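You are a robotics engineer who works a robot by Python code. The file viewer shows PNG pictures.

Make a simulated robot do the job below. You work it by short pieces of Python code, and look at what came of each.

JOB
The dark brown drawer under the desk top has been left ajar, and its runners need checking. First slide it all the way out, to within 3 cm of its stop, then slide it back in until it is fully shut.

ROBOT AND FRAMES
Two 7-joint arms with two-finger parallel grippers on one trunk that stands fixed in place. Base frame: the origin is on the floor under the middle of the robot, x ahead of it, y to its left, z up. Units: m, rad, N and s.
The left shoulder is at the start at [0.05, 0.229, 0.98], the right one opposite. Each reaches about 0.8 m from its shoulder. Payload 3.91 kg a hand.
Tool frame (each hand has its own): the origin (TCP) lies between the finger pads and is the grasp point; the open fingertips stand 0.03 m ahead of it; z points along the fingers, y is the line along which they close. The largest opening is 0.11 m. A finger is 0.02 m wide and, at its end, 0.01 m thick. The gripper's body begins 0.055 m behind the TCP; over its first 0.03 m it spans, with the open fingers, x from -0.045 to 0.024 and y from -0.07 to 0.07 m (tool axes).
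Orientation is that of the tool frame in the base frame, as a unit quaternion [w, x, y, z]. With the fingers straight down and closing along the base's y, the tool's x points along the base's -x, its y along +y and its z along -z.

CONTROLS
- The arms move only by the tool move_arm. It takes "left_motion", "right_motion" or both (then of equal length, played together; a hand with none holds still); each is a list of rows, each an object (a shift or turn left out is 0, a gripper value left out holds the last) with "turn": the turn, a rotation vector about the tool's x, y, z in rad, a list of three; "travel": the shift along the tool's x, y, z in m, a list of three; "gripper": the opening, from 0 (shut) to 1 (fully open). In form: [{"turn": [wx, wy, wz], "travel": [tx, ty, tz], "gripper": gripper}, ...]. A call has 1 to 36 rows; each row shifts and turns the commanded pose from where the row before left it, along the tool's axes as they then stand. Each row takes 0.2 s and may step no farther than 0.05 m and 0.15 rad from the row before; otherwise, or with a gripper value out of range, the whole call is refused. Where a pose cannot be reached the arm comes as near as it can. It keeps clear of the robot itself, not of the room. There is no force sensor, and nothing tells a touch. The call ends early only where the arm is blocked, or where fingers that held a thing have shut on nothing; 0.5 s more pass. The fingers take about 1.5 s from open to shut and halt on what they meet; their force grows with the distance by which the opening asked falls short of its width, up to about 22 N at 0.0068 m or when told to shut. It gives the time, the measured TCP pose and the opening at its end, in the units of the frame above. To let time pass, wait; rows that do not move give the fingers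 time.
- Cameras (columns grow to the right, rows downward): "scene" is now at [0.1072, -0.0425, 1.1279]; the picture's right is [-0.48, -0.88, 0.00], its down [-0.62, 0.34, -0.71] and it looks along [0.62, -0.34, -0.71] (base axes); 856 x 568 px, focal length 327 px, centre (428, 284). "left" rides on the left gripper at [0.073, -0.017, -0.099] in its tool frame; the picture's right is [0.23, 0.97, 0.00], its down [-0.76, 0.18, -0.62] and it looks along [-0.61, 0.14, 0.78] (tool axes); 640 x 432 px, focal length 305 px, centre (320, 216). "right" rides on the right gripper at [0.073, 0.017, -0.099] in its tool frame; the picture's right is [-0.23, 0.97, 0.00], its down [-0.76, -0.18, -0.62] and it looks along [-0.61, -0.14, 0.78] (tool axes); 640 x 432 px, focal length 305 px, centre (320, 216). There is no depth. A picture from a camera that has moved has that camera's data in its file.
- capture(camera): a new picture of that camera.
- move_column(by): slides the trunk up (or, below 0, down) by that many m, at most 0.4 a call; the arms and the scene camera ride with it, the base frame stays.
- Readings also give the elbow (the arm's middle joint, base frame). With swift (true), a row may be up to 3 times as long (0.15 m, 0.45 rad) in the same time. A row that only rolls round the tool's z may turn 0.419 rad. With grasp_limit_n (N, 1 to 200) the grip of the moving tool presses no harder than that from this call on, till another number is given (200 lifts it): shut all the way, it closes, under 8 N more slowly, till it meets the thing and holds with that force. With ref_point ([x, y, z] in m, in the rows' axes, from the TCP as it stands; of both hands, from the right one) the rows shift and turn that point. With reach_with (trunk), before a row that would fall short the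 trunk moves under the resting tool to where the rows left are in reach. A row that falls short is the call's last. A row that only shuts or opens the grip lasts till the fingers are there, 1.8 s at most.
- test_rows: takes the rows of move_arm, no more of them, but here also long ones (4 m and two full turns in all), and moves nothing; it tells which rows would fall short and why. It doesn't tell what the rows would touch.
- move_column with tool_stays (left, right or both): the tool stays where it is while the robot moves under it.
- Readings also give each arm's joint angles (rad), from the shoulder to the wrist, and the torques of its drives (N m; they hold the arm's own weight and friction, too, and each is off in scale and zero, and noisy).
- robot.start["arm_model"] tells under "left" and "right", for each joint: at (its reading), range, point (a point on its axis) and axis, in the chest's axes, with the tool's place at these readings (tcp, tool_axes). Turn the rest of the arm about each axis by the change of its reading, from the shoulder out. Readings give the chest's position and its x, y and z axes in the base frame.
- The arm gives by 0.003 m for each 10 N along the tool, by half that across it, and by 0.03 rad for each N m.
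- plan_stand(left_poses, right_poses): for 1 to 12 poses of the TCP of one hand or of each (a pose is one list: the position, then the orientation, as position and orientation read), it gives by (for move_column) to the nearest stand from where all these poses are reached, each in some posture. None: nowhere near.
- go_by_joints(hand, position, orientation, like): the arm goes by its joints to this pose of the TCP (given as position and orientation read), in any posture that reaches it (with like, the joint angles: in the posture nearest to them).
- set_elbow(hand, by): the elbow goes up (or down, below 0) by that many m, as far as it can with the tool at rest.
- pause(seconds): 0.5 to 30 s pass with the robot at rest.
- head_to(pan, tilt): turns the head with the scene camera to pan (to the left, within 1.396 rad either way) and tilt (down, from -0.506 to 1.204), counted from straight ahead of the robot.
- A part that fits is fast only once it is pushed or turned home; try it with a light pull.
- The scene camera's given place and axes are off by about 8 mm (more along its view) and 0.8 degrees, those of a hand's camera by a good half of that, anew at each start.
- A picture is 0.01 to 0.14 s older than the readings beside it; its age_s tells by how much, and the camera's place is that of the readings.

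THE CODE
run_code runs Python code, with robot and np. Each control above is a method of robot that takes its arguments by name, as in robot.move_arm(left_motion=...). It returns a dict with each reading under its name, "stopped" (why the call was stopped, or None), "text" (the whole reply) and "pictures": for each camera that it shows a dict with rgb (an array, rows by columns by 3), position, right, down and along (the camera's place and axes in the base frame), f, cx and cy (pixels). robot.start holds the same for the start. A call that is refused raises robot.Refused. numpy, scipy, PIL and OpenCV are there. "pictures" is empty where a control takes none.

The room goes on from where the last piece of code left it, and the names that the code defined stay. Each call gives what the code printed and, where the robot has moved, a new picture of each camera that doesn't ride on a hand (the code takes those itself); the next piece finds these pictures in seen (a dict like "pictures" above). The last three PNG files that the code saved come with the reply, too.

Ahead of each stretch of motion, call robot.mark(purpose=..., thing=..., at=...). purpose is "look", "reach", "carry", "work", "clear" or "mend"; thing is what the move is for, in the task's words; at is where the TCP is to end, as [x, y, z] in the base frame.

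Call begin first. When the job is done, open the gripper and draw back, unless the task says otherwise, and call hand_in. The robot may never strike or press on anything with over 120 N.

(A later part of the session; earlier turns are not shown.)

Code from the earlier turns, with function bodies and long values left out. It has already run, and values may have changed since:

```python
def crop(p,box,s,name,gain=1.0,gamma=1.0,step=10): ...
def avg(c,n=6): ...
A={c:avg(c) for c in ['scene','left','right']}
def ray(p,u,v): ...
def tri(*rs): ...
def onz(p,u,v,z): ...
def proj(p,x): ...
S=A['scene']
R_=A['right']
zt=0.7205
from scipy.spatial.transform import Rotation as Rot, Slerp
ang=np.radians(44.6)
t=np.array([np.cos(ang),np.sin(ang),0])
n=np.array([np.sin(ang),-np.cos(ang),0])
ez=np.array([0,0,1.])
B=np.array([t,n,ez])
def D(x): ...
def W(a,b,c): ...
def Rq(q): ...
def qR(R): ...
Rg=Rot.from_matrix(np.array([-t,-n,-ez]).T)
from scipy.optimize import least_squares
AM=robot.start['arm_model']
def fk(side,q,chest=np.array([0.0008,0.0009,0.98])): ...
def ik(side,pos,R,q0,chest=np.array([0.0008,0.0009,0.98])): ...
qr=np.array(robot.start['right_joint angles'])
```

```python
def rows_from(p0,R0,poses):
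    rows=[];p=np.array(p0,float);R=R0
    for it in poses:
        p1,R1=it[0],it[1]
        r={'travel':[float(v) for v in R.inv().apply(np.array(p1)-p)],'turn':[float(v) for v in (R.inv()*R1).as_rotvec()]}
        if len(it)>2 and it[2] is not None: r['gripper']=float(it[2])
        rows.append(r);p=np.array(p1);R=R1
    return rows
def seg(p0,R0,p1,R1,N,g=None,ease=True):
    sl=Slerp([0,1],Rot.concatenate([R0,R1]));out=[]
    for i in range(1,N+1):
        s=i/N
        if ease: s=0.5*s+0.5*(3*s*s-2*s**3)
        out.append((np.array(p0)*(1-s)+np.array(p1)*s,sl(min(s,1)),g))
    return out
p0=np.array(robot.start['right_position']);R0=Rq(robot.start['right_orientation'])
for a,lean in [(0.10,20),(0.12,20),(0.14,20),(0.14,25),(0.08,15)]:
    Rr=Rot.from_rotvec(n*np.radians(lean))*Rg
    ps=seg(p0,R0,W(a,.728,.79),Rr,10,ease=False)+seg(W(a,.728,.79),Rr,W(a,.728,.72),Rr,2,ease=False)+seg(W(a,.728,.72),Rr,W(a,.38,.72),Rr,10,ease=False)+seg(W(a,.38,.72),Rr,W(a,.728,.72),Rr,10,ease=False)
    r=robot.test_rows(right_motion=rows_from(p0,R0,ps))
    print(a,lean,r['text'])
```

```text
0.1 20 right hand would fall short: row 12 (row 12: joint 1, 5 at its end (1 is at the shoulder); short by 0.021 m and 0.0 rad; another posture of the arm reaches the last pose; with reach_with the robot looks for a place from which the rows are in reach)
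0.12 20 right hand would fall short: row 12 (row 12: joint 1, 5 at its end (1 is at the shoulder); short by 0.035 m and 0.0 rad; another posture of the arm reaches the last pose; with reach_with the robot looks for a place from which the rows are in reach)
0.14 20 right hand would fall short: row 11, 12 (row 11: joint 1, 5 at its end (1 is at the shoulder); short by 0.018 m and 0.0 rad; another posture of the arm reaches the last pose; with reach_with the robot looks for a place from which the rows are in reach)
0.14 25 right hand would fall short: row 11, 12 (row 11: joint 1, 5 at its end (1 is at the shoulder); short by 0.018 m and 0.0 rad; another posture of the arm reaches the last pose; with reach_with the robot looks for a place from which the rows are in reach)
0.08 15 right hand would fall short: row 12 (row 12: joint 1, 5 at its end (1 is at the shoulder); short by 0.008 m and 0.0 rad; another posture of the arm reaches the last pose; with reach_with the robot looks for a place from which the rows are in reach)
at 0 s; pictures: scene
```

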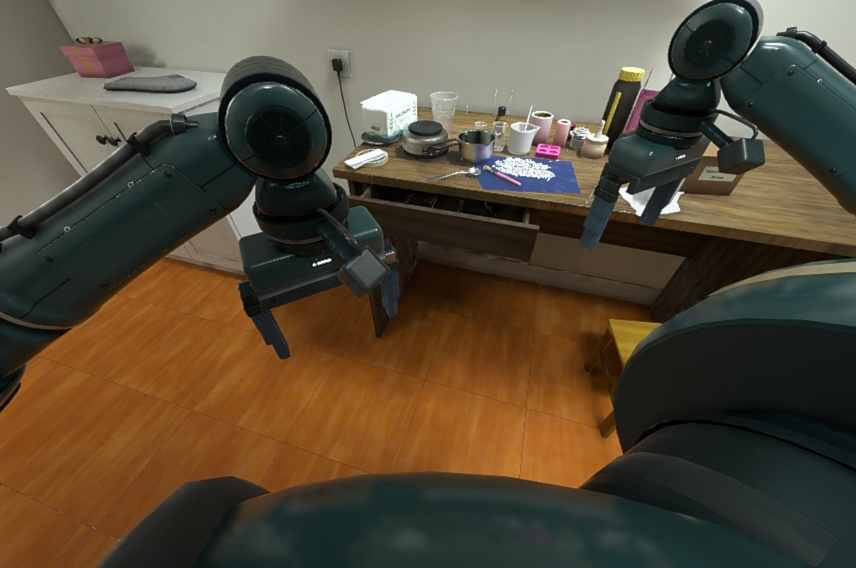

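```python
seed=np.array([1.2,0.6,-1.1,1.0,1.6,-1.6,-0.4])
for dz in [0,-0.05]:
 ch=np.array([0.0008,0.0009,0.98+dz])
 for a,lean in [(0.10,15),(0.10,20),(0.12,20),(0.14,25)]:
    q=seed
    Rr=Rot.from_rotvec(n*np.radians(lean))*Rg
    print(dz,a,lean)
    for b,c in [(0.68,0.83),(0.728,0.78),(0.728,0.72),(0.6,0.72),(0.5,0.72),(0.40,0.72)]:
        q,e=ik('right',W(a,b,c),Rr,q,ch)
        print('  ',b,c,round(e,4),q.round(2),fk('right',q,ch)[2][3].round(2))
```

```text
0 0.1 15
   0.68 0.83 0.0 [ 1.3   1.02 -1.03  1.28  1.48 -1.6  -0.57] [ 0.22 -0.48  0.94]
   0.728 0.78 0.0 [ 1.28  0.91 -1.05  0.97  1.45 -1.51 -0.78] [ 0.25 -0.46  0.93]
   0.728 0.72 0.0 [ 1.18  0.89 -1.07  0.93  1.45 -1.39 -0.82] [ 0.25 -0.46  0.91]
   0.6 0.72 0.0 [ 1.02  1.15 -1.09  1.64  1.44 -1.31 -0.35] [ 0.18 -0.5   0.91]
   0.5 0.72 0.0 [ 0.96  1.22 -1.12  2.02  1.34 -1.28 -0.02] [ 0.16 -0.51  0.92]
   0.4 0.72 0.0 [ 0.91  1.18 -1.15  2.33  1.18 -1.34  0.33] [ 0.16 -0.51  0.9 ]
0 0.1 20
   0.68 0.83 0.0 [ 1.25  1.06 -0.99  1.31  1.53 -1.53 -0.58] [ 0.21 -0.49  0.94]
   0.728 0.78 0.0 [ 1.24  0.95 -1.01  1.01  1.5  -1.45 -0.79] [ 0.24 -0.47  0.93]
   0.728 0.72 0.0 [ 1.13  0.92 -1.02  0.96  1.51 -1.34 -0.84] [ 0.24 -0.46  0.9 ]
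   0.6 0.72 0.0 [ 0.97  1.19 -1.06  1.67  1.48 -1.21 -0.38] [ 0.17 -0.51  0.91]
   0.5 0.72 0.0 [ 0.9   1.27 -1.08  2.05  1.35 -1.17 -0.04] [ 0.14 -0.52  0.92]
   0.4 0.72 0.0 [ 0.85  1.23 -1.12  2.36  1.14 -1.23  0.31] [ 0.15 -0.51  0.91]
0 0.12 20
   0.68 0.83 0.0 [ 1.28  1.   -1.    1.27  1.51 -1.53 -0.57] [ 0.23 -0.48  0.94]
   0.728 0.78 0.0 [ 1.26  0.89 -1.02  0.96  1.48 -1.45 -0.78] [ 0.25 -0.46  0.93]
   0.728 0.72 0.0 [ 1.16  0.87 -1.03  0.91  1.49 -1.34 -0.83] [ 0.25 -0.45  0.9 ]
   0.6 0.72 0.0 [ 0.99  1.12 -1.06  1.63  1.45 -1.23 -0.35] [ 0.18 -0.5   0.91]
   0.5 0.72 0.0 [ 0.92  1.2  -1.08  2.01  1.32 -1.2  -0.02] [ 0.16 -0.51  0.91]
   0.4 0.72 0.0 [ 0.87  1.15 -1.12  2.31  1.13 -1.27  0.33] [ 0.17 -0.5   0.89]
0 0.14 25
   0.68 0.83 0.0 [ 1.25  0.99 -0.97  1.26  1.54 -1.46 -0.57] [ 0.23 -0.48  0.93]
   0.728 0.78 0.0 [ 1.24  0.87 -0.99  0.94  1.52 -1.39 -0.8 ] [ 0.26 -0.45  0.92]
   0.728 0.72 0.0 [ 1.14  0.84 -0.99  0.89  1.52 -1.28 -0.86] [ 0.25 -0.45  0.9 ]
   0.6 0.72 0.0 [ 0.96  1.1  -1.02  1.62  1.46 -1.16 -0.37] [ 0.18 -0.5   0.9 ]
   0.5 0.72 0.0 [ 0.88  1.17 -1.05  2.    1.3  -1.12 -0.02] [ 0.16 -0.51  0.9 ]
   0.4 0.72 0.0 [ 0.82  1.12 -1.08  2.3   1.07 -1.2   0.33] [ 0.17 -0.5   0.88]
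-0.05 0.1 15
   0.68 0.83 0.0 [ 1.41  1.   -1.01  1.24  1.49 -1.72 -0.56] [ 0.23 -0.48  0.91]
   0.728 0.78 0.0 [ 1.38  0.9  -1.05  0.96  1.44 -1.62 -0.76] [ 0.25 -0.46  0.9 ]
   0.728 0.72 0.0 [ 1.26  0.91 -1.06  0.97  1.45 -1.49 -0.78] [ 0.25 -0.46  0.88]
   0.6 0.72 0.0 [ 1.12  1.16 -1.07  1.67  1.49 -1.42 -0.32] [ 0.18 -0.51  0.88]
   0.5 0.72 0.0 [ 1.07  1.24 -1.08  2.05  1.44 -1.39 -0.01] [ 0.16 -0.52  0.88]
   0.4 0.72 0.0 [ 1.05  1.19 -1.11  2.36  1.33 -1.44  0.34] [ 0.17 -0.51  0.87]
-0.05 0.1 20
   0.68 0.83 0.0 [ 1.36  1.04 -0.97  1.28  1.53 -1.65 -0.57] [ 0.22 -0.49  0.91]
   0.728 0.78 0.0 [ 1.33  0.94 -1.    1.    1.49 -1.56 -0.77] [ 0.24 -0.47  0.89]
   0.728 0.72 0.0 [ 1.22  0.94 -1.01  1.    1.5  -1.44 -0.8 ] [ 0.24 -0.47  0.87]
   0.6 0.72 0.0 [ 1.06  1.21 -1.03  1.7   1.52 -1.32 -0.35] [ 0.17 -0.51  0.88]
   0.5 0.72 0.0 [ 1.01  1.29 -1.05  2.08  1.44 -1.28 -0.03] [ 0.14 -0.52  0.88]
   0.4 0.72 0.0 [ 0.99  1.25 -1.07  2.4   1.3  -1.33  0.32] [ 0.15 -0.52  0.88]
-0.05 0.12 20
   0.68 0.83 0.0 [ 1.38  0.98 -0.98  1.24  1.51 -1.64 -0.56] [ 0.24 -0.48  0.91]
   0.728 0.78 0.0 [ 1.36  0.89 -1.01  0.96  1.47 -1.55 -0.76] [ 0.26 -0.46  0.9 ]
   0.728 0.72 0.0 [ 1.24  0.89 -1.02  0.95  1.48 -1.43 -0.79] [ 0.25 -0.46  0.87]
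   0.6 0.72 0.0 [ 1.09  1.14 -1.04  1.66  1.49 -1.34 -0.33] [ 0.18 -0.5   0.87]
   0.5 0.72 0.0 [ 1.04  1.21 -1.05  2.04  1.42 -1.31 -0.  ] [ 0.16 -0.51  0.88]
   0.4 0.72 0.0 [ 1.01  1.17 -1.08  2.35  1.28 -1.37  0.35] [ 0.17 -0.51  0.86]
-0.05 0.14 25
   0.68 0.83 0.0 [ 1.36  0.97 -0.96  1.23  1.54 -1.57 -0.55] [ 0.24 -0.47  0.9 ]
   0.728 0.78 0.0 [ 1.33  0.87 -0.98  0.95  1.51 -1.49 -0.77] [ 0.26 -0.45  0.89]
   0.728 0.72 0.0 [ 1.22  0.87 -0.99  0.94  1.52 -1.37 -0.81] [ 0.25 -0.45  0.87]
   0.6 0.72 0.0 [ 1.05  1.12 -1.01  1.65  1.5  -1.26 -0.34] [ 0.19 -0.5   0.86]
   0.5 0.72 0.0 [ 1.    1.19 -1.02  2.03  1.39 -1.23 -0.  ] [ 0.17 -0.51  0.87]
   0.4 0.72 0.0 [ 0.97  1.14 -1.05  2.34  1.22 -1.29  0.35] [ 0.18 -0.5   0.86]
at 0 s; pictures: none, as the robot has not moved
```

```python
a0=0.14;Rr=Rot.from_rotvec(n*np.radians(20))*Rg
for pre in [(a0,0.70,0.81)]:
  for seed in [np.array([1.2,0.6,-1.1,1.0,1.6,-1.6,-0.4]),np.array([1.0,0.6,-0.6,1.0,1.2,-1.6,-0.4])]:
    qp,e=ik('right',W(*pre),Rr,seed);print(qp,e,ik('right',W(a0,.728,.72),Rr,qp))
    for s in np.linspace(0,1,11):
        p,Rm,pts=fk('right',qr*(1-s)+qp*s)
        print(round(s,1),D(p).round(3),D(Rm[:,2]).round(2),'wrist',D(pts[5]).round(2),'elbow',D(pts[3]).round(2))
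```

```text
[ 1.2939  0.9098 -1.0319  1.1068  1.4837 -1.4941 -0.6443] 6.840063668479807e-06 (array([ 1.1888,  0.8072, -1.0497,  0.8536,  1.4748, -1.3331, -0.8315]), np.float64(1.5591925706028847e-05))
0.0 [-0.097  0.541  0.884] [-0. -0. -1.] wrist [-0.1   0.54  1.07] elbow [-0.34  0.42  0.95]
0.1 [-0.09   0.559  0.867] [ 0.09 -0.05 -0.99] wrist [-0.11  0.57  1.06] elbow [-0.33  0.42  0.93]
0.2 [-0.077  0.577  0.849] [ 0.18 -0.09 -0.98] wrist [-0.11  0.59  1.04] elbow [-0.33  0.42  0.91]
0.3 [-0.059  0.594  0.83 ] [ 0.25 -0.13 -0.96] wrist [-0.11  0.62  1.01] elbow [-0.31  0.43  0.9 ]
0.4 [-0.035  0.609  0.813] [ 0.31 -0.15 -0.94] wrist [-0.09  0.64  0.99] elbow [-0.29  0.44  0.88]
0.5 [-0.006  0.623  0.799] [ 0.35 -0.17 -0.92] wrist [-0.07  0.66  0.97] elbow [-0.27  0.45  0.88]
0.6 [0.025 0.637 0.789] [ 0.37 -0.17 -0.91] wrist [-0.05  0.67  0.96] elbow [-0.25  0.46  0.88]
0.7 [0.058 0.65  0.784] [ 0.38 -0.16 -0.91] wrist [-0.01  0.68  0.96] elbow [-0.22  0.48  0.88]
0.8 [0.089 0.664 0.785] [ 0.38 -0.13 -0.92] wrist [0.02 0.69 0.96] elbow [-0.2   0.49  0.89]
0.9 [0.117 0.68  0.794] [ 0.37 -0.08 -0.93] wrist [0.05 0.7  0.97] elbow [-0.17  0.5   0.91]
1.0 [0.14 0.7  0.81] [ 0.34 -0.   -0.94] wrist [0.08 0.7  0.99] elbow [-0.15  0.5   0.93]
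[ 1.0979  0.7857 -0.5864  1.1069  1.1885 -1.6739 -0.6872] 5.09099571725963e-06 (array([ 1.0394,  0.7083, -0.6159,  0.8536,  1.1524, -1.4796, -0.8705]), np.float64(1.5605908605094738e-05))
0.0 [-0.097  0.541  0.884] [-0. -0. -1.] wrist [-0.1   0.54  1.07] elbow [-0.34  0.42  0.95]
0.1 [-0.097  0.564  0.871] [ 0.09 -0.02 -1.  ] wrist [-0.11  0.57  1.06] elbow [-0.34  0.42  0.92]
0.2 [-0.091  0.586  0.855] [ 0.17 -0.04 -0.98] wrist [-0.12  0.59  1.04] elbow [-0.33  0.42  0.9 ]
0.3 [-0.08   0.606  0.837] [ 0.24 -0.06 -0.97] wrist [-0.12  0.62  1.02] elbow [-0.31  0.43  0.89]
0.4 [-0.061  0.624  0.82 ] [ 0.29 -0.08 -0.95] wrist [-0.12  0.64  1.  ] elbow [-0.29  0.43  0.87]
0.5 [-0.036  0.641  0.804] [ 0.34 -0.09 -0.94] wrist [-0.1   0.66  0.98] elbow [-0.27  0.44  0.86]
0.6 [-0.005  0.655  0.793] [ 0.37 -0.1  -0.93] wrist [-0.07  0.67  0.97] elbow [-0.24  0.45  0.85]
0.7 [0.03  0.668 0.787] [ 0.38 -0.1  -0.92] wrist [-0.04  0.69  0.96] elbow [-0.22  0.47  0.85]
0.8 [0.068 0.679 0.787] [ 0.38 -0.08 -0.92] wrist [-0.    0.69  0.96] elbow [-0.18  0.48  0.86]
0.9 [0.105 0.69  0.795] [ 0.36 -0.05 -0.93] wrist [0.04 0.7  0.97] elbow [-0.15  0.49  0.87]
1.0 [0.14 0.7  0.81] [ 0.34  0.   -0.94] wrist [0.08 0.7  0.99] elbow [-0.12  0.5   0.89]
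at 0 s; pictures: none, as the robot has not moved
```

```python
pre=W(a0,0.705,0.815)
qp,e=ik('right',pre,Rr,np.array([1.25,0.88,-0.95,1.1,1.45,-1.5,-0.65]))
robot.mark(purpose='reach',thing='dark brown drawer',at=[float(v) for v in pre])
r=robot.go_by_joints(hand='right',position=[float(v) for v in pre],orientation=[float(v) for v in qR(Rr)],like=[float(v) for v in qp])
print(r['text'])
R1=avg('right');S1=avg('scene')
crop(R1,(0,0,640,432),2,'r.png',gamma=0.75,step=20)
```

```text
time_s: 3.5
left_position: [0.3462, -0.0617, 0.8625]
left_orientation: [0.001, 0.0, 1.0, 0.0]
left_gripper_width: 0.1099
left_joint angles: [1.374, 0.003, -1.155, 1.751, 1.436, -2.009, 1.676]
left_joint torques: [11.8, -0.03, 5.24, 1.51, -0.09, 0.01, 0.11]
left_elbow: [0.3553, 0.2134, 0.9282]
right_position: [0.595, -0.4034, 0.8145]
right_orientation: [0.16, -0.373, 0.911, 0.067]
right_gripper_width: 0.1101
right_joint angles: [1.25, 0.862, -0.899, 1.063, 1.396, -1.559, -0.67]
right_joint torques: [13.05, 3.29, 4.97, 1.94, 0.15, 0.32, 0.09]
right_elbow: [0.2571, -0.4541, 0.9276]
trunk travel left (down, up): [-0.2, 0.303]
chest position: [-0.0, -0.0001, 0.9806]
chest axes: [[1.0, 0.0, -0.0001], [0.0, 1.0, -0.0001], [0.0001, 0.0001, 1.0]]
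head pan, tilt: [-0.501, 0.785]
at 4 s; pictures: scene, r.png
```

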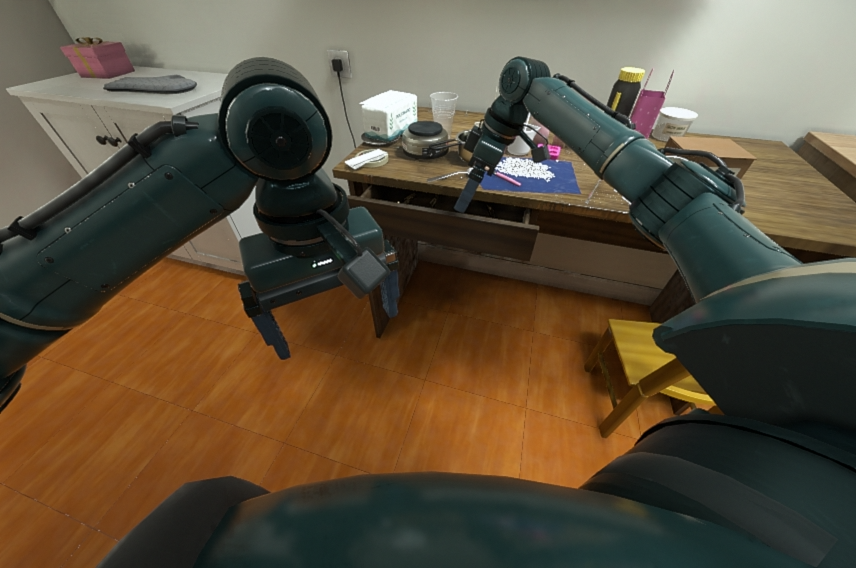

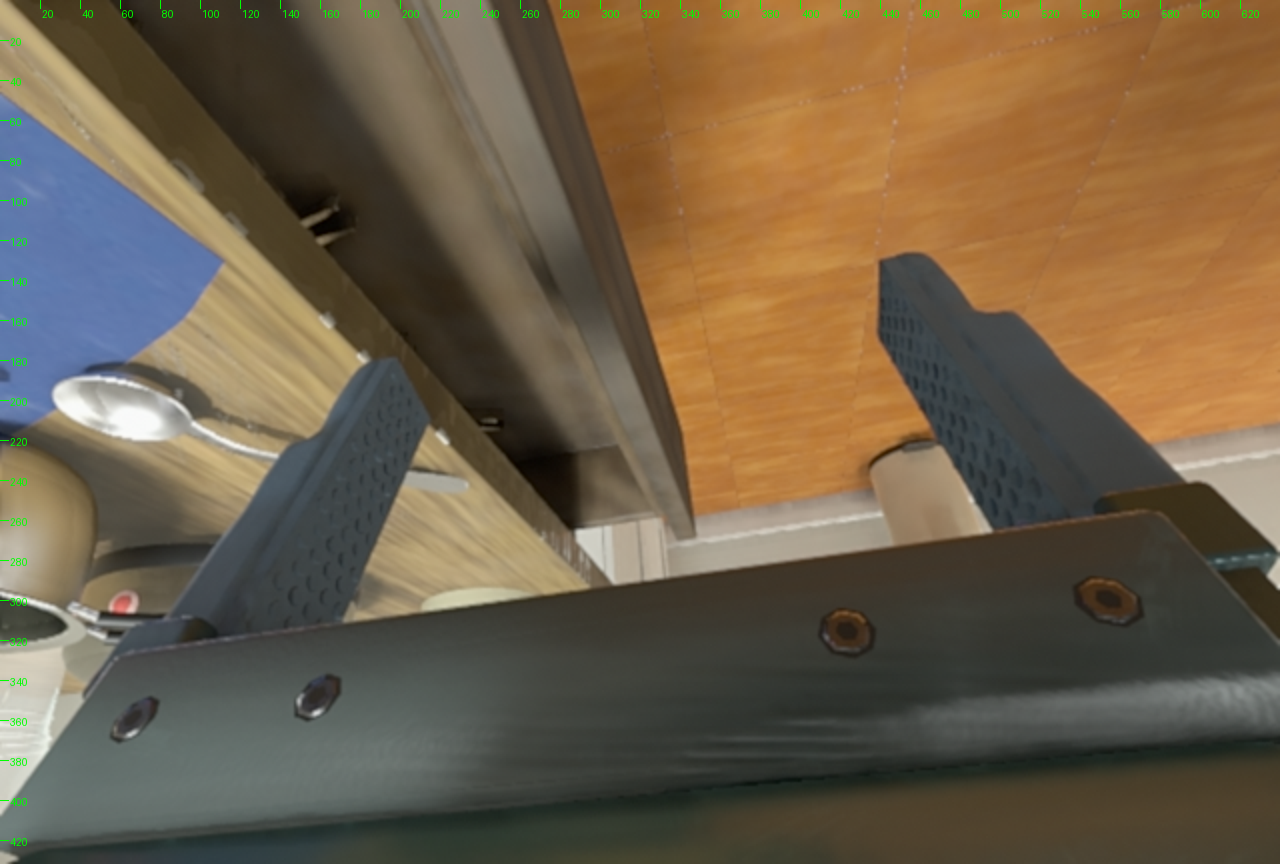

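```python
print(D(R1['position']))
for nm,uv,z in [('front',(246.5,0),zt),('front',(300,145),zt),('front',(347,268),zt),('back',(213,0),zt),('back',(280,146),zt),('back',(338.5,269.5),zt),('bot',(274,0),.63),('bot',(341,215),.63),('desk',(17,0),.75),('desk',(163,160),.75),('desk',(221,218),.75),('desk',(292,292),.75),('under',(52,0),.725),('under',(305,291),.725),('spoon',(234,243),.755)]:
    print(nm,D(onz(R1,*uv,z)))
x,e=tri(ray(R1,338.5,269.5),ray(S,350.5,195));print(D(x),e)
x,e=tri(ray(R1,111.5,131.5),ray(S,483,189));print('mat corner',D(x),e)
x,e=tri(ray(R1,234,243),ray(S,427,180));print('spoon',D(x),e)
crop(R1,(180,0,400,300),4,'r.png',gamma=0.75,step=20)
```

```text
[0.0383 0.6888 0.8841]
front [0.0997 0.7238 0.7205]
front [0.1966 0.7246 0.7205]
front [0.4472 0.7247 0.7205]
back [0.096  0.7386 0.7205]
back [0.1934 0.7389 0.7205]
back [0.4478 0.7371 0.7205]
bot [0.1386 0.7239 0.63  ]
bot [0.4498 0.7229 0.63  ]
desk [0.0684 0.7973 0.75  ]
desk [0.1559 0.8008 0.75  ]
desk [0.2269 0.8    0.75  ]
desk [0.4273 0.8011 0.75  ]
under [0.0775 0.8038 0.725 ]
under [0.5045 0.8017 0.725 ]
spoon [0.2611 0.8049 0.755 ]
[0.4316 0.7341 0.724 ] [0.0030300449598705537, 0.003030044959870675]
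mat corner [0.1262 0.8104 0.7481] [0.0036585283881966284, 0.003658528388196577]
spoon [0.2591 0.8033 0.7536] [0.002444939636771635, 0.0024449396367717015]
at 4 s; pictures: r.png
```

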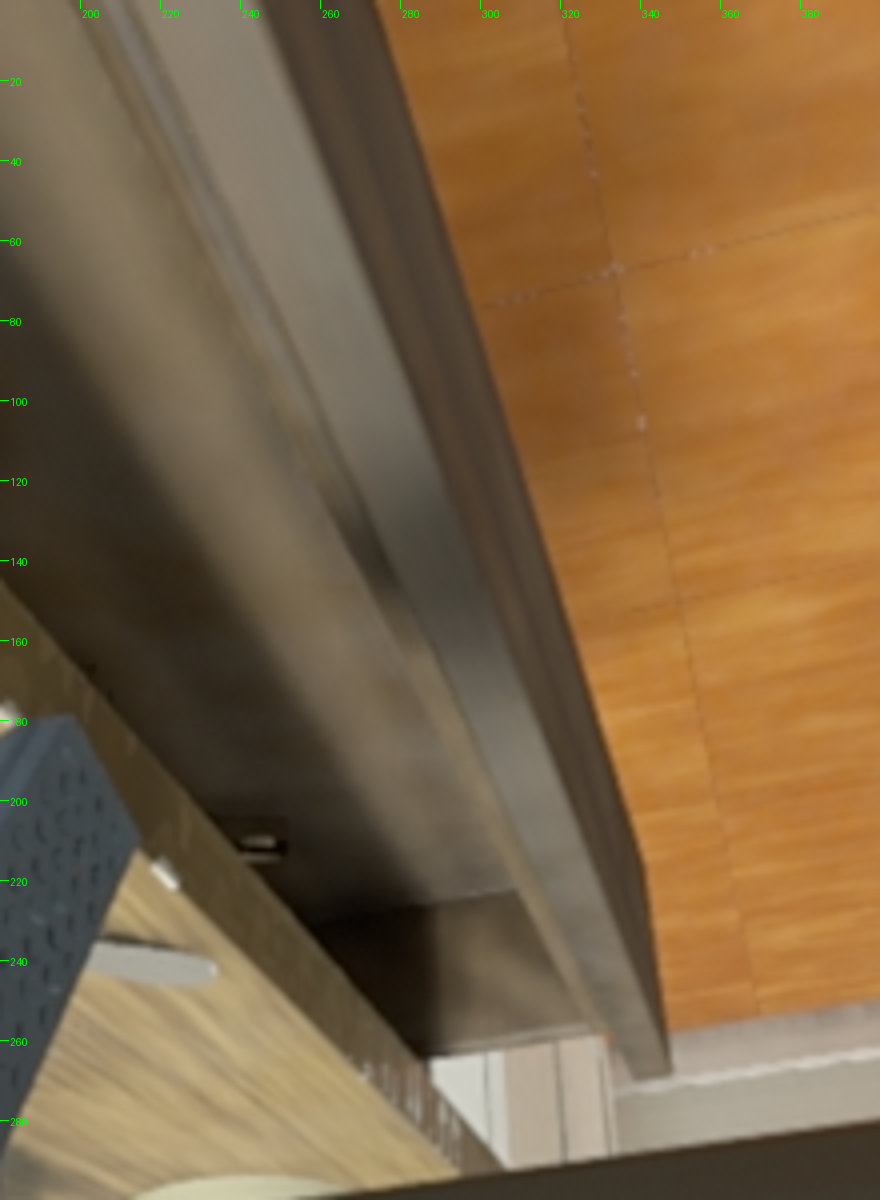

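```python
print(D(onz(R1,198,0,.71)),D(onz(R1,308,222,.71)))
def cur(r): return np.array(r['right_position']),Rq(r['right_orientation'])
def sm(s): s=np.clip(s,0,1); return 3*s*s-2*s**3
def rep(r):
    p,R=cur(r)
    print('stopped',r['stopped'],'t',r['time_s'],'tnz',D(p),'rot',D((R*Rr.inv()).as_rotvec()),'w',r['right_gripper_width'],'\n  q',r['right_joint angles'],'tau',r['right_joint torques'],'chest',r['chest position'])
p,R=cur(r)
N=9
ps=[(W(a0,0.705+0.031*sm(i/6),0.815-0.095*sm(i/N)),Rr,0.5) for i in range(1,N+1)]
rows=rows_from(pre,Rr,ps)
print(robot.test_rows(right_motion=rows+rows_from(ps[-1][0],Rr,seg(ps[-1][0],Rr,W(a0,.40,.72),Rr,12,ease=False)))['text'])
tr=robot.test_rows(right_motion=rows);print(tr['text'])
if 'fall short' not in tr['text'] or 'no row' in tr['text'].lower():
    robot.mark(purpose='reach',thing='dark brown drawer',at=[float(v) for v in ps[-1][0]])
    r=robot.move_arm(right_motion=rows);rep(r)
    R2=avg('right');crop(R2,(0,0,640,432),2,'r.png',gamma=0.75,step=20)
```

```text
[0.0979 0.7489 0.71  ] [0.3221 0.7497 0.71  ]
every row is in reach
every row is in reach
stopped None t 5.6 tnz [0.14   0.7356 0.7184] rot [-0.002  -0.      0.0003] w 0.0547 
  q [1.155, 0.747, -0.897, 0.775, 1.358, -1.382, -0.883] tau [14.09, 3.13, 3.79, 1.79, 0.23, 0.37, 0.04] chest [-0.0001, -0.0001, 0.9806]
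at 6 s; pictures: scene, r.png
```

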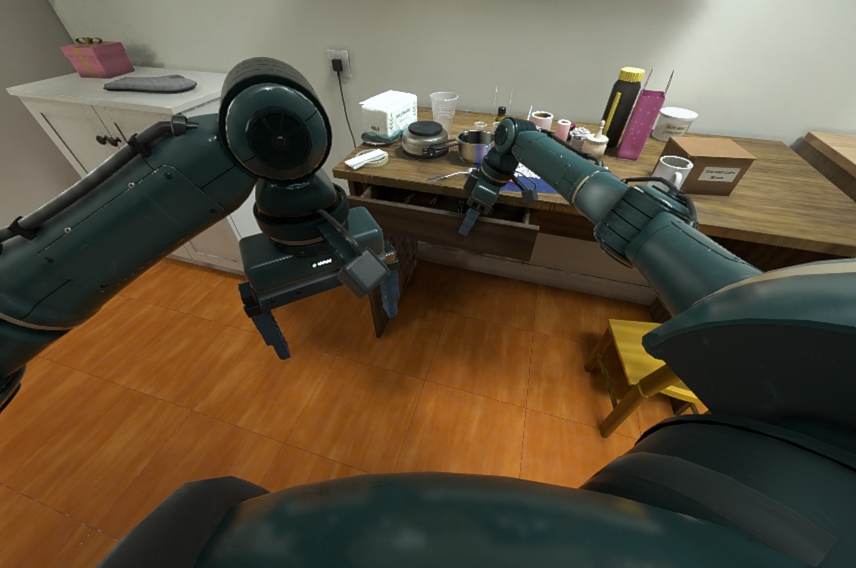

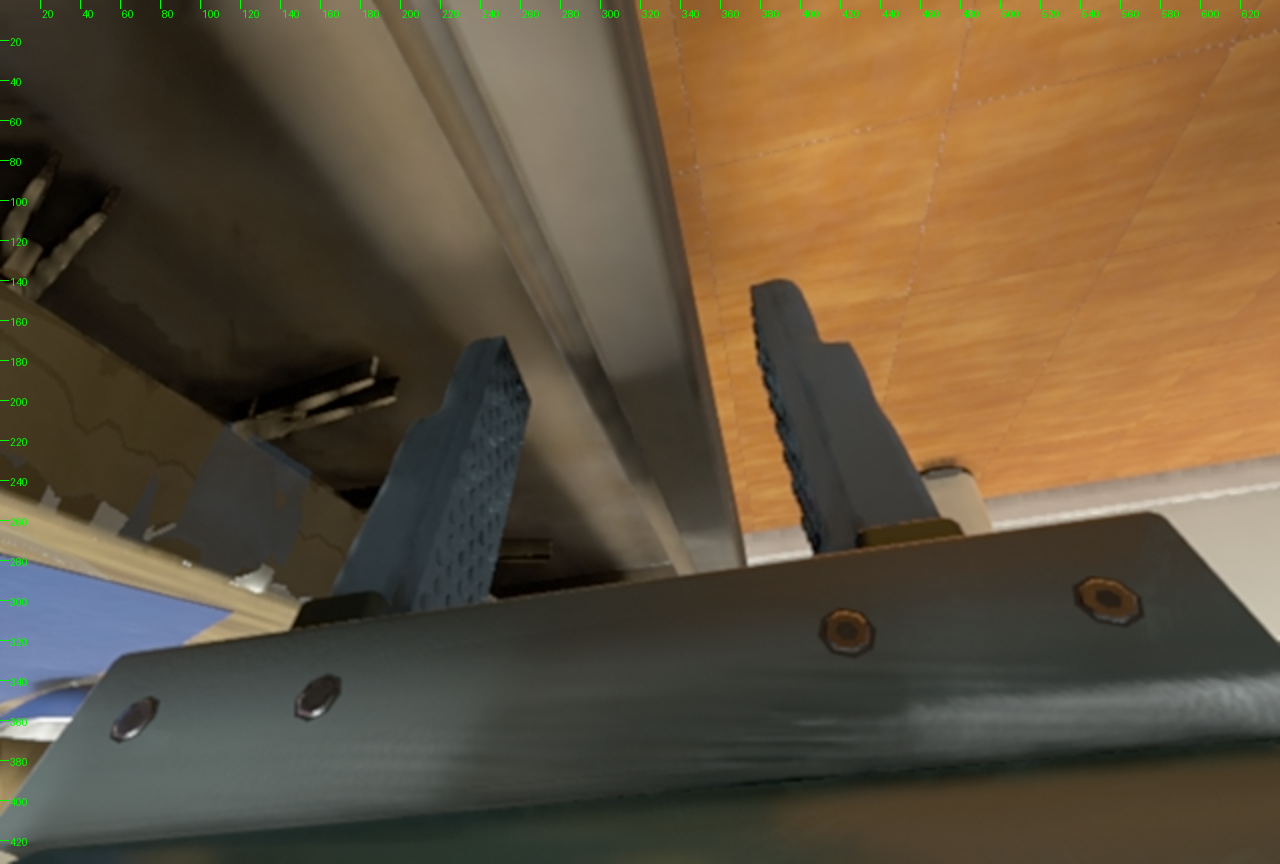

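```python
cn=0.736
def force(r,ref=None):
    q=np.array(r['right_joint angles']);J=np.zeros((3,7));p=fk('right',q)[0]
    for i in range(7):
        d=q.copy();d[i]+=1e-5;J[:,i]=D(fk('right',d)[0]-p)/1e-5
    return J
robot.mark(purpose='reach',thing='dark brown drawer',at=[float(v) for v in W(a0,cn,.72)])
r=robot.move_arm(right_motion=[{'gripper':0.0}]);rep(r)
log=[(cn,r)]
def slide(to,N,ease=True):
    global cn,r
    robot.mark(purpose='work',thing='dark brown drawer',at=[float(v) for v in W(a0,to,.72)])
    r=robot.move_arm(right_motion=rows_from(W(a0,cn,.72),Rr,seg(W(a0,cn,.72),Rr,W(a0,to,.72),Rr,N,ease=ease)))
    cn=to;log.append((cn,r));print('cmd',cn);rep(r);print('  Jn',force(r)[1])
if 0.01<r['right_gripper_width']<0.035 and not r['stopped']:
    slide(0.636,8)
R3=avg('right');crop(R3,(0,0,640,432),2,'r.png',gamma=0.75,step=20)
S3=avg('scene');crop(S3,(300,130,600,350),4,'s.png',gamma=0.7,step=20)
```

```text
stopped None t 6.6 tnz [0.1401 0.7353 0.7184] rot [0.0009 0.0015 0.0054] w 0.0248 
  q [1.155, 0.747, -0.897, 0.773, 1.358, -1.384, -0.888] tau [14.65, 3.64, 4.08, 1.49, 0.06, 0.58, 0.16] chest [-0.0001, -0.0001, 0.9806]
cmd 0.636
stopped None t 8.6 tnz [0.1402 0.635  0.7193] rot [-0.0028  0.      0.0047] w 0.0248 
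  q [0.962, 0.981, -0.922, 1.428, 1.384, -1.33, -0.469] tau [12.28, 2.59, 6.29, 2.29, 0.86, 0.59, 0.23] chest [0.0002, 0.0, 0.9791]
  Jn [ 0.1829  0.3231  0.1516 -0.273  -0.165   0.0851  0.    ]
at 9 s; pictures: scene, r.png, s.png
```

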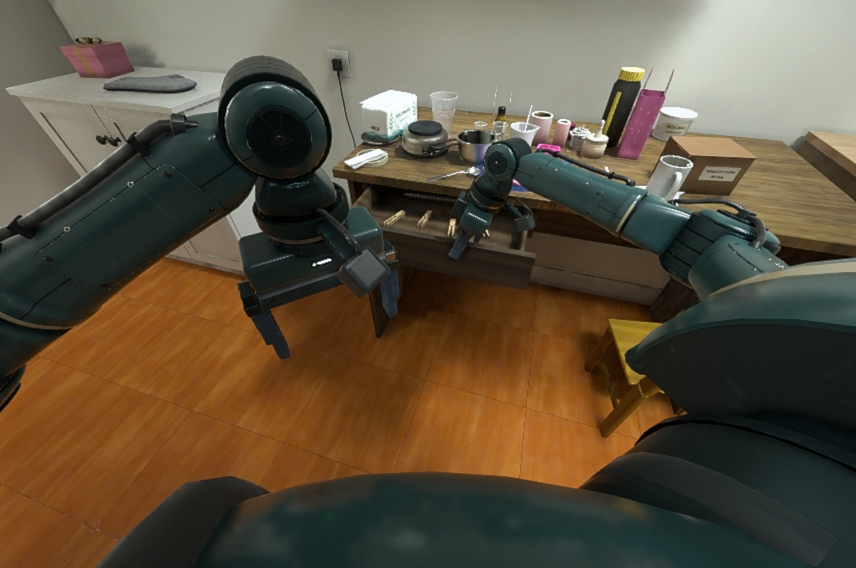

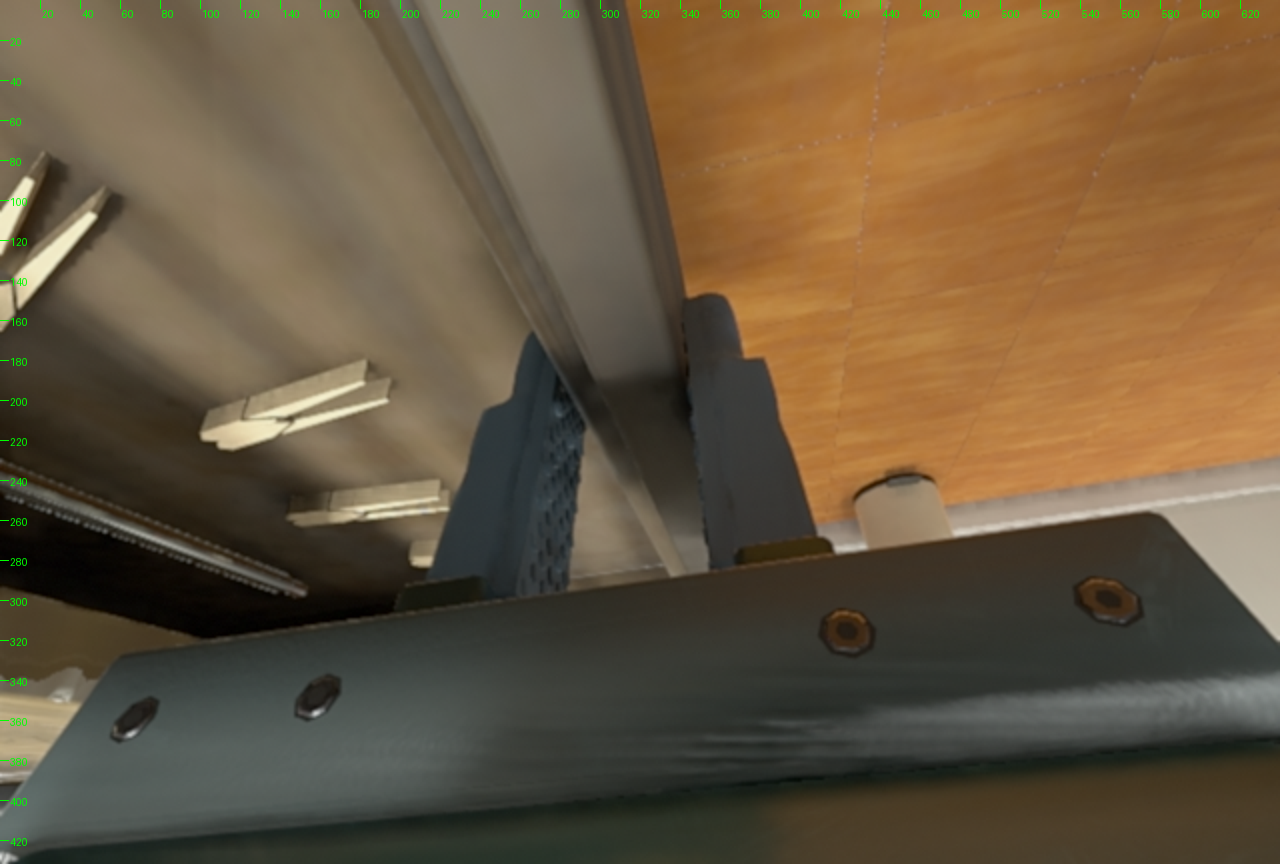

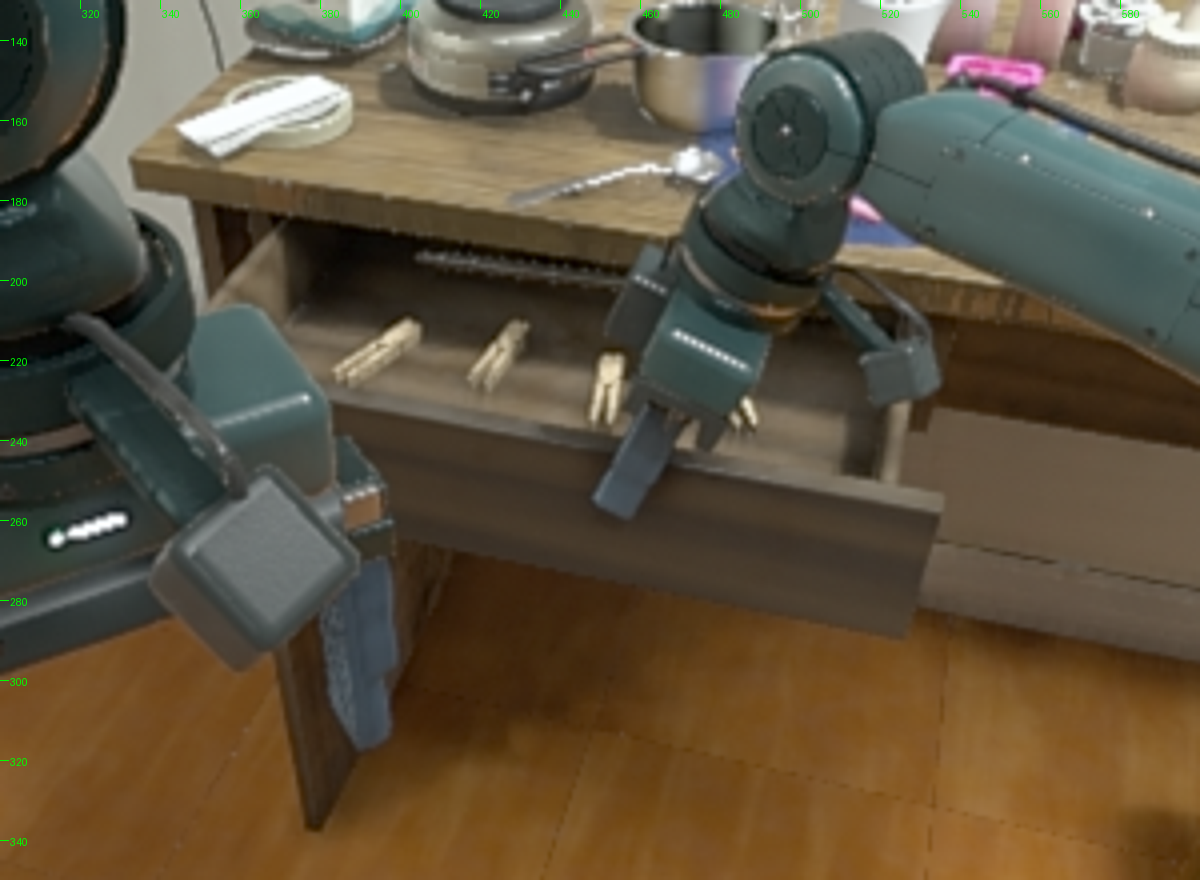

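```python
S3=avg('scene',16);crop(S3,(350,170,550,260),7,'s.png',gamma=0.5,gain=1.4,step=10)
print(D(onz(S3,400,188,.64)),D(onz(S3,405,194,.64)),D(onz(S3,384,225,.64)))
L3=avg('left');crop(L3,(0,0,640,432),2,'l.png',gamma=0.7,step=20)
```

```text
[0.3837 0.9377 0.64  ] [0.3576 0.909  0.64  ] [0.3572 0.7465 0.64  ]
at 9 s; pictures: s.png, l.png
```

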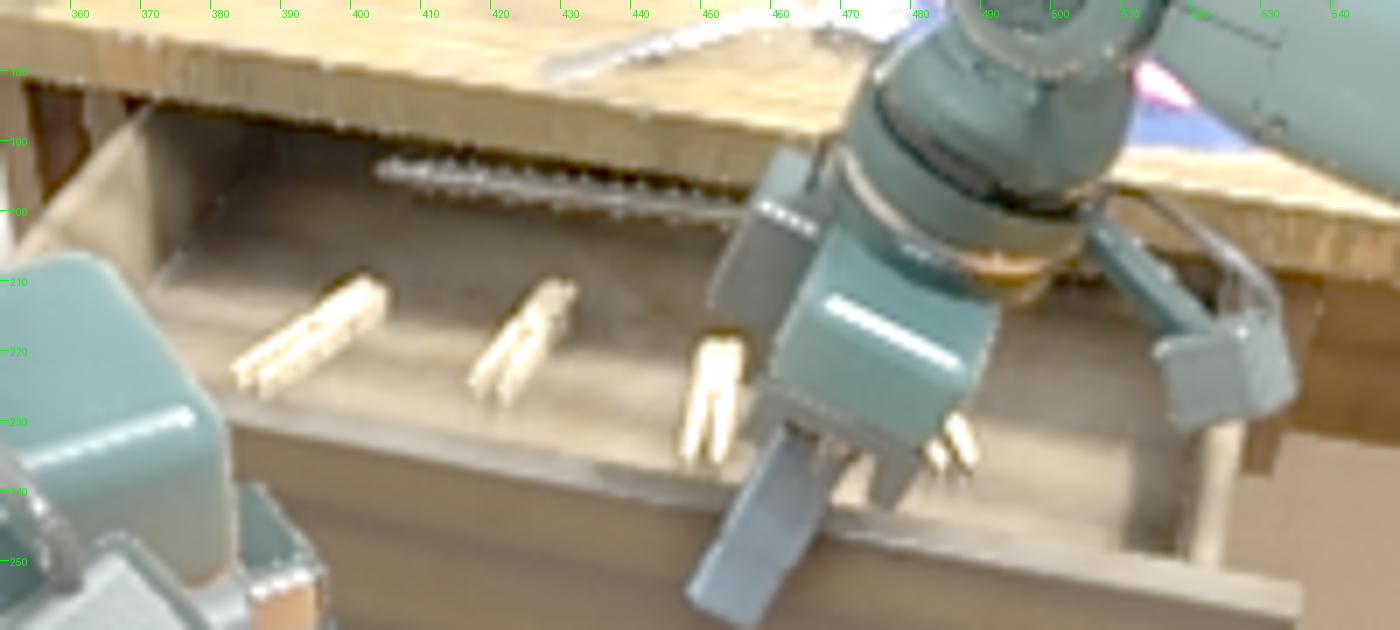

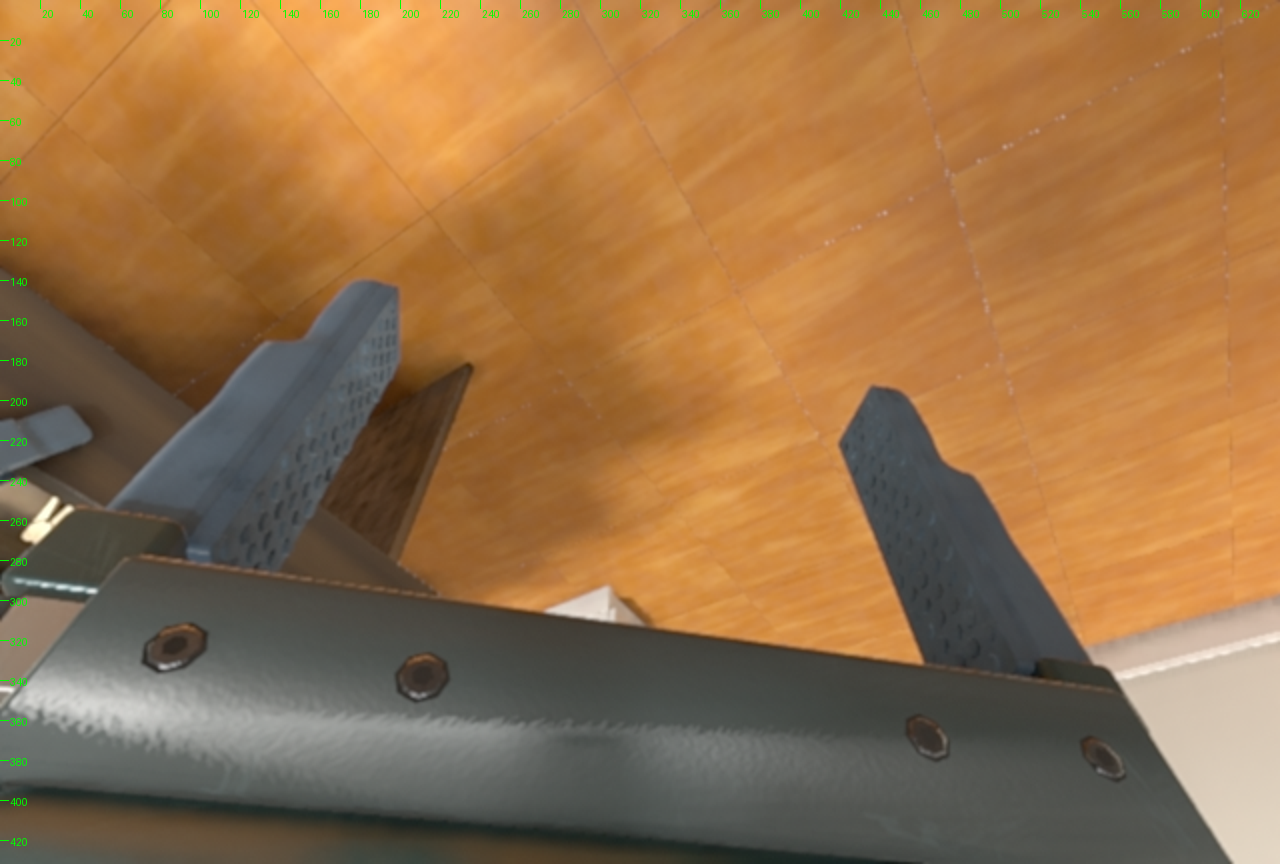

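```python
def loaded(r):
    p,R=cur(r);lag=D(p)[1]-cn;rot=D((R*Rr.inv()).as_rotvec())
    return bool(r['stopped']) or lag>0.0015 or abs(rot[0])>0.015 or abs(r['right_gripper_width']-0.0248)>0.0015
while cn>0.47:
    slide(round(cn-0.015,4),2,ease=False)
    if loaded(r): print('LOADED');break
R4=avg('right');crop(R4,(0,0,640,432),2,'r.png',gamma=0.75,step=20)
S4=avg('scene');crop(S4,(280,130,620,400),4,'s.png',gamma=0.7,step=20)
```

```text
cmd 0.621
stopped None t 9.4 tnz [0.1395 0.6191 0.7186] rot [-0.002  -0.0018  0.0049] w 0.0248 
  q [0.941, 1.002, -0.92, 1.499, 1.379, -1.323, -0.417] tau [11.98, 3.46, 6.51, 1.79, 0.69, 0.4, 0.2] chest [0.0003, 0.0, 0.9791]
  Jn [ 0.1826  0.323   0.1572 -0.2835 -0.1686  0.0764  0.    ]
cmd 0.606
stopped None t 10.3 tnz [0.1401 0.6058 0.7194] rot [-0.002  -0.0018  0.0049] w 0.0248 
  q [0.922, 1.019, -0.92, 1.562, 1.37, -1.316, -0.372] tau [10.71, 3.04, 6.32, 2.85, 0.83, 0.78, 0.33] chest [0.0002, 0.0, 0.9791]
  Jn [ 0.183   0.323   0.1622 -0.2923 -0.1716  0.0681  0.    ]
cmd 0.591
stopped None t 11.1 tnz [0.1394 0.5932 0.7204] rot [-0.002  -0.0018  0.0049] w 0.0248 
  q [0.906, 1.035, -0.922, 1.623, 1.36, -1.311, -0.325] tau [11.64, 1.99, 6.87, 2.7, 0.85, 1.0, 0.3] chest [0.0001, -0.0001, 0.9791]
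  Jn [ 0.1831  0.3226  0.1661 -0.3002 -0.1743  0.0597  0.    ]
LOADED
at 11 s; pictures: scene, r.png, s.png
```

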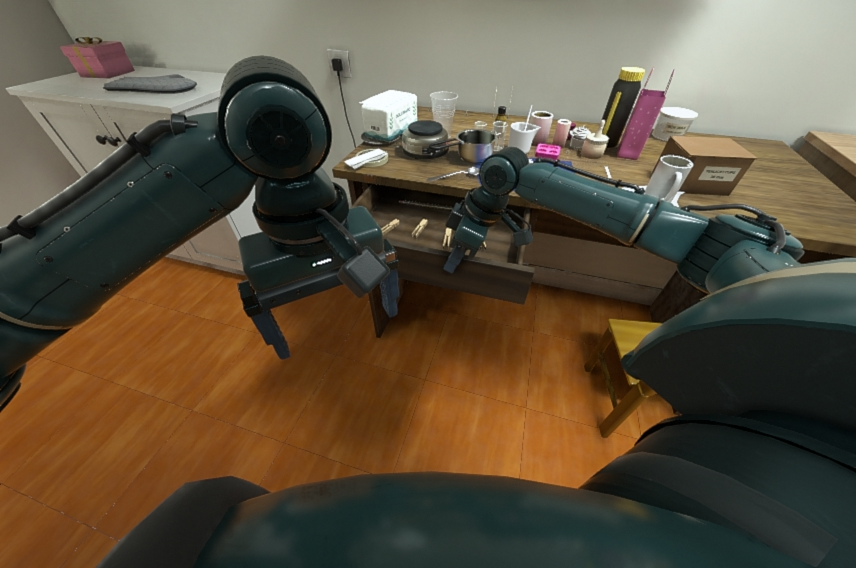

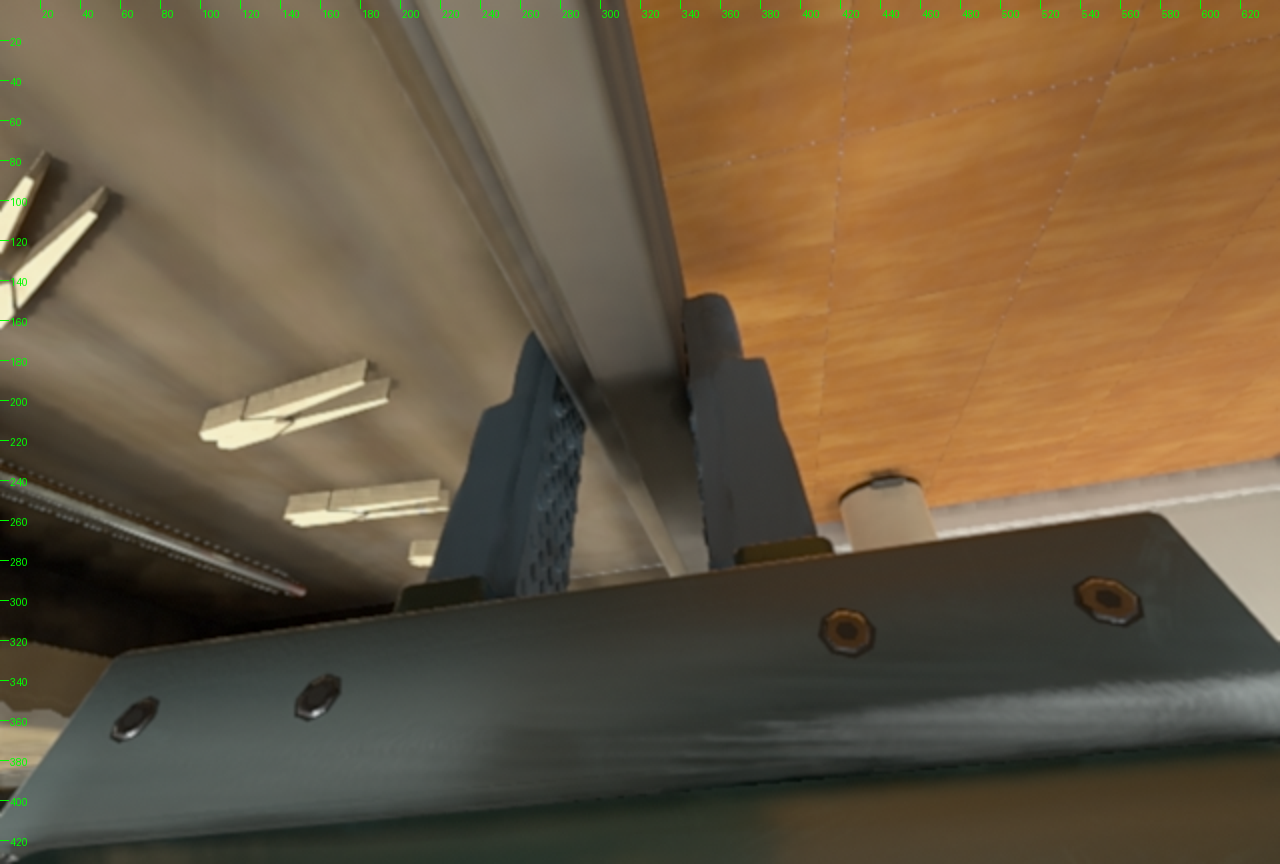

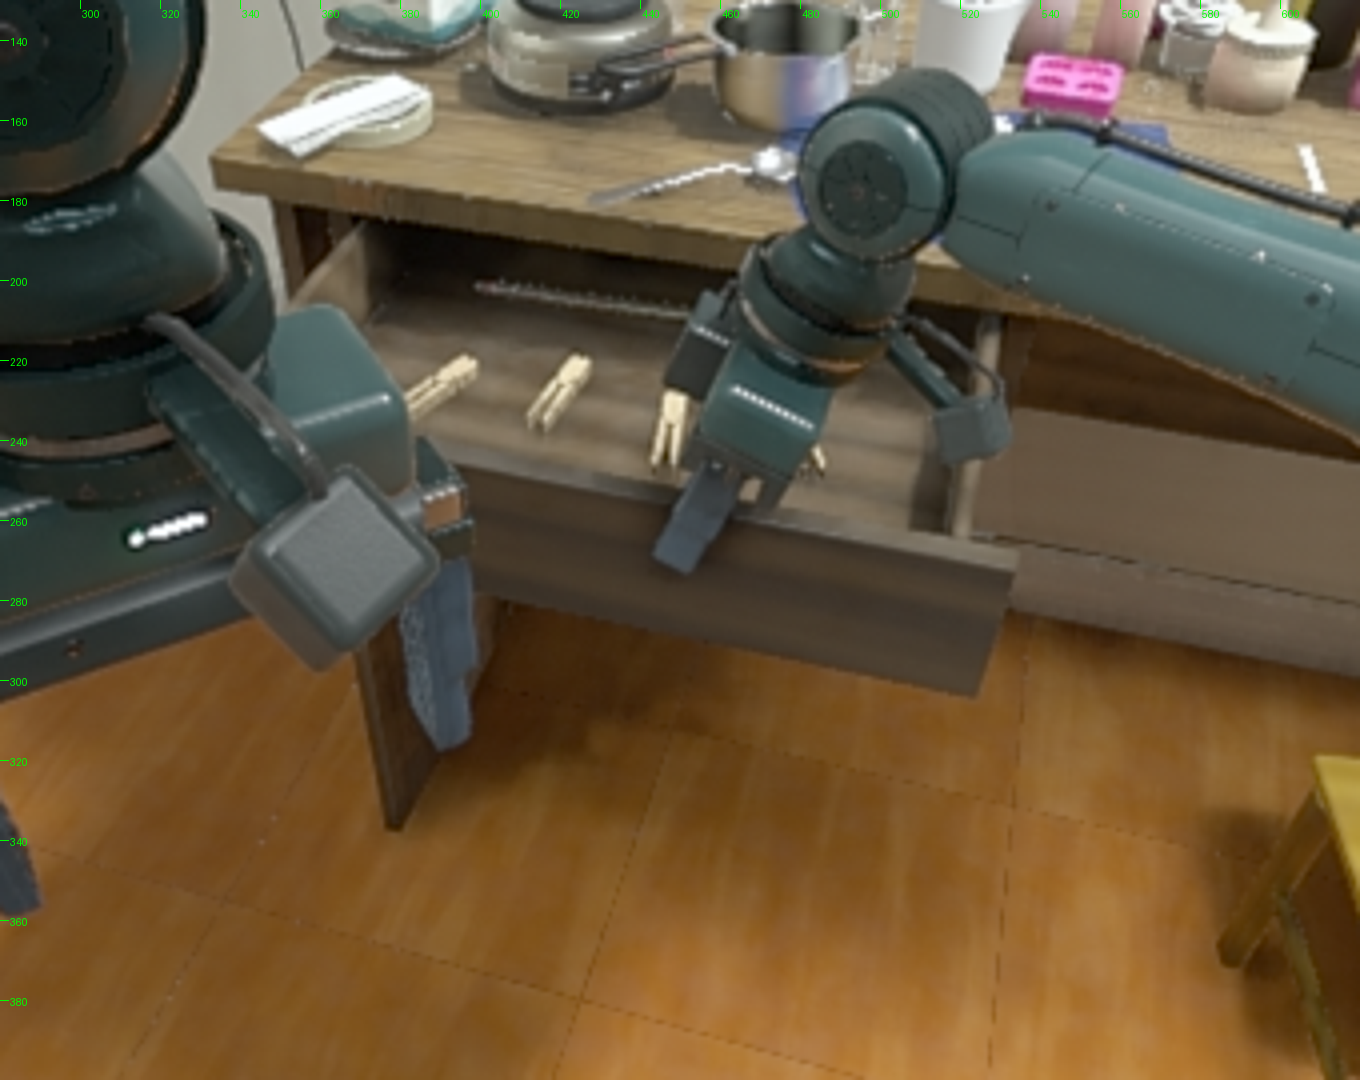

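```python
def loaded(r):
    p,R=cur(r);lag=D(p)[1]-cn;rot=D((R*Rr.inv()).as_rotvec());tau=r['right_joint torques']
    return bool(r['stopped']) or lag>0.004 or abs(rot[0])>0.015 or abs(r['right_gripper_width']-0.0248)>0.0015 or tau[4]>2.2 or tau[3]>5.5
while cn>0.47:
    slide(round(cn-0.015,4),2,ease=False)
    if loaded(r): print('LOADED');break
R4=avg('right');crop(R4,(0,0,640,432),2,'r.png',gamma=0.75,step=20)
S4=avg('scene');crop(S4,(280,130,620,400),4,'s.png',gamma=0.7,step=20)
```

```text
cmd 0.576
stopped None t 11.8 tnz [0.139  0.5758 0.719 ] rot [-0.002  -0.0018  0.0049] w 0.0248 
  q [0.888, 1.051, -0.923, 1.689, 1.347, -1.304, -0.272] tau [10.47, 3.77, 6.32, 2.49, 0.64, 0.69, 0.31] chest [0.0001, 0.0, 0.9792]
  Jn [ 0.1832  0.3222  0.1702 -0.3084 -0.1767  0.0502  0.    ]
cmd 0.561
stopped None t 12.7 tnz [0.1384 0.5602 0.7199] rot [-0.002  -0.0018  0.0049] w 0.0249 
  q [0.873, 1.065, -0.925, 1.749, 1.335, -1.299, -0.223] tau [9.78, 3.75, 6.01, 2.72, 0.68, 0.68, 0.32] chest [0.0002, 0.0, 0.9791]
  Jn [ 0.1832  0.3214  0.1734 -0.3153 -0.1786  0.0413  0.    ]
cmd 0.546
stopped None t 13.6 tnz [0.1369 0.5465 0.7199] rot [-0.002  -0.0018  0.0049] w 0.0249 
  q [0.86, 1.073, -0.927, 1.805, 1.319, -1.297, -0.176] tau [10.23, 3.91, 6.5, 2.84, 0.69, 0.75, 0.29] chest [0.0003, 0.0, 0.9791]
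  Jn [ 0.1831  0.3215  0.1761 -0.3208 -0.1803  0.0321  0.    ]
cmd 0.531
stopped None t 14.5 tnz [0.1391 0.5311 0.7183] rot [-0.002  -0.0018  0.0049] w 0.0249 
  q [0.846, 1.082, -0.93, 1.862, 1.304, -1.295, -0.126] tau [10.3, 3.18, 6.48, 2.29, 0.64, 0.77, 0.26] chest [0.0003, 0.0, 0.9791]
  Jn [ 0.1833  0.3209  0.1787 -0.3258 -0.1815  0.0228  0.    ]
cmd 0.516
stopped None t 15.2 tnz [0.1401 0.5235 0.7184] rot [-0.0016 -0.002   0.0023] w 0.0252 
  q [0.841, 1.086, -0.93, 1.892, 1.292, -1.297, -0.098] tau [7.29, -1.79, 4.05, 8.01, 3.31, 0.81, 0.43] chest [0.0005, -0.0008, 0.9801]
  Jn [ 0.1825  0.3201  0.1792 -0.3278 -0.1821  0.0176  0.    ]
LOADED
at 15 s; pictures: scene, r.png, s.png
```

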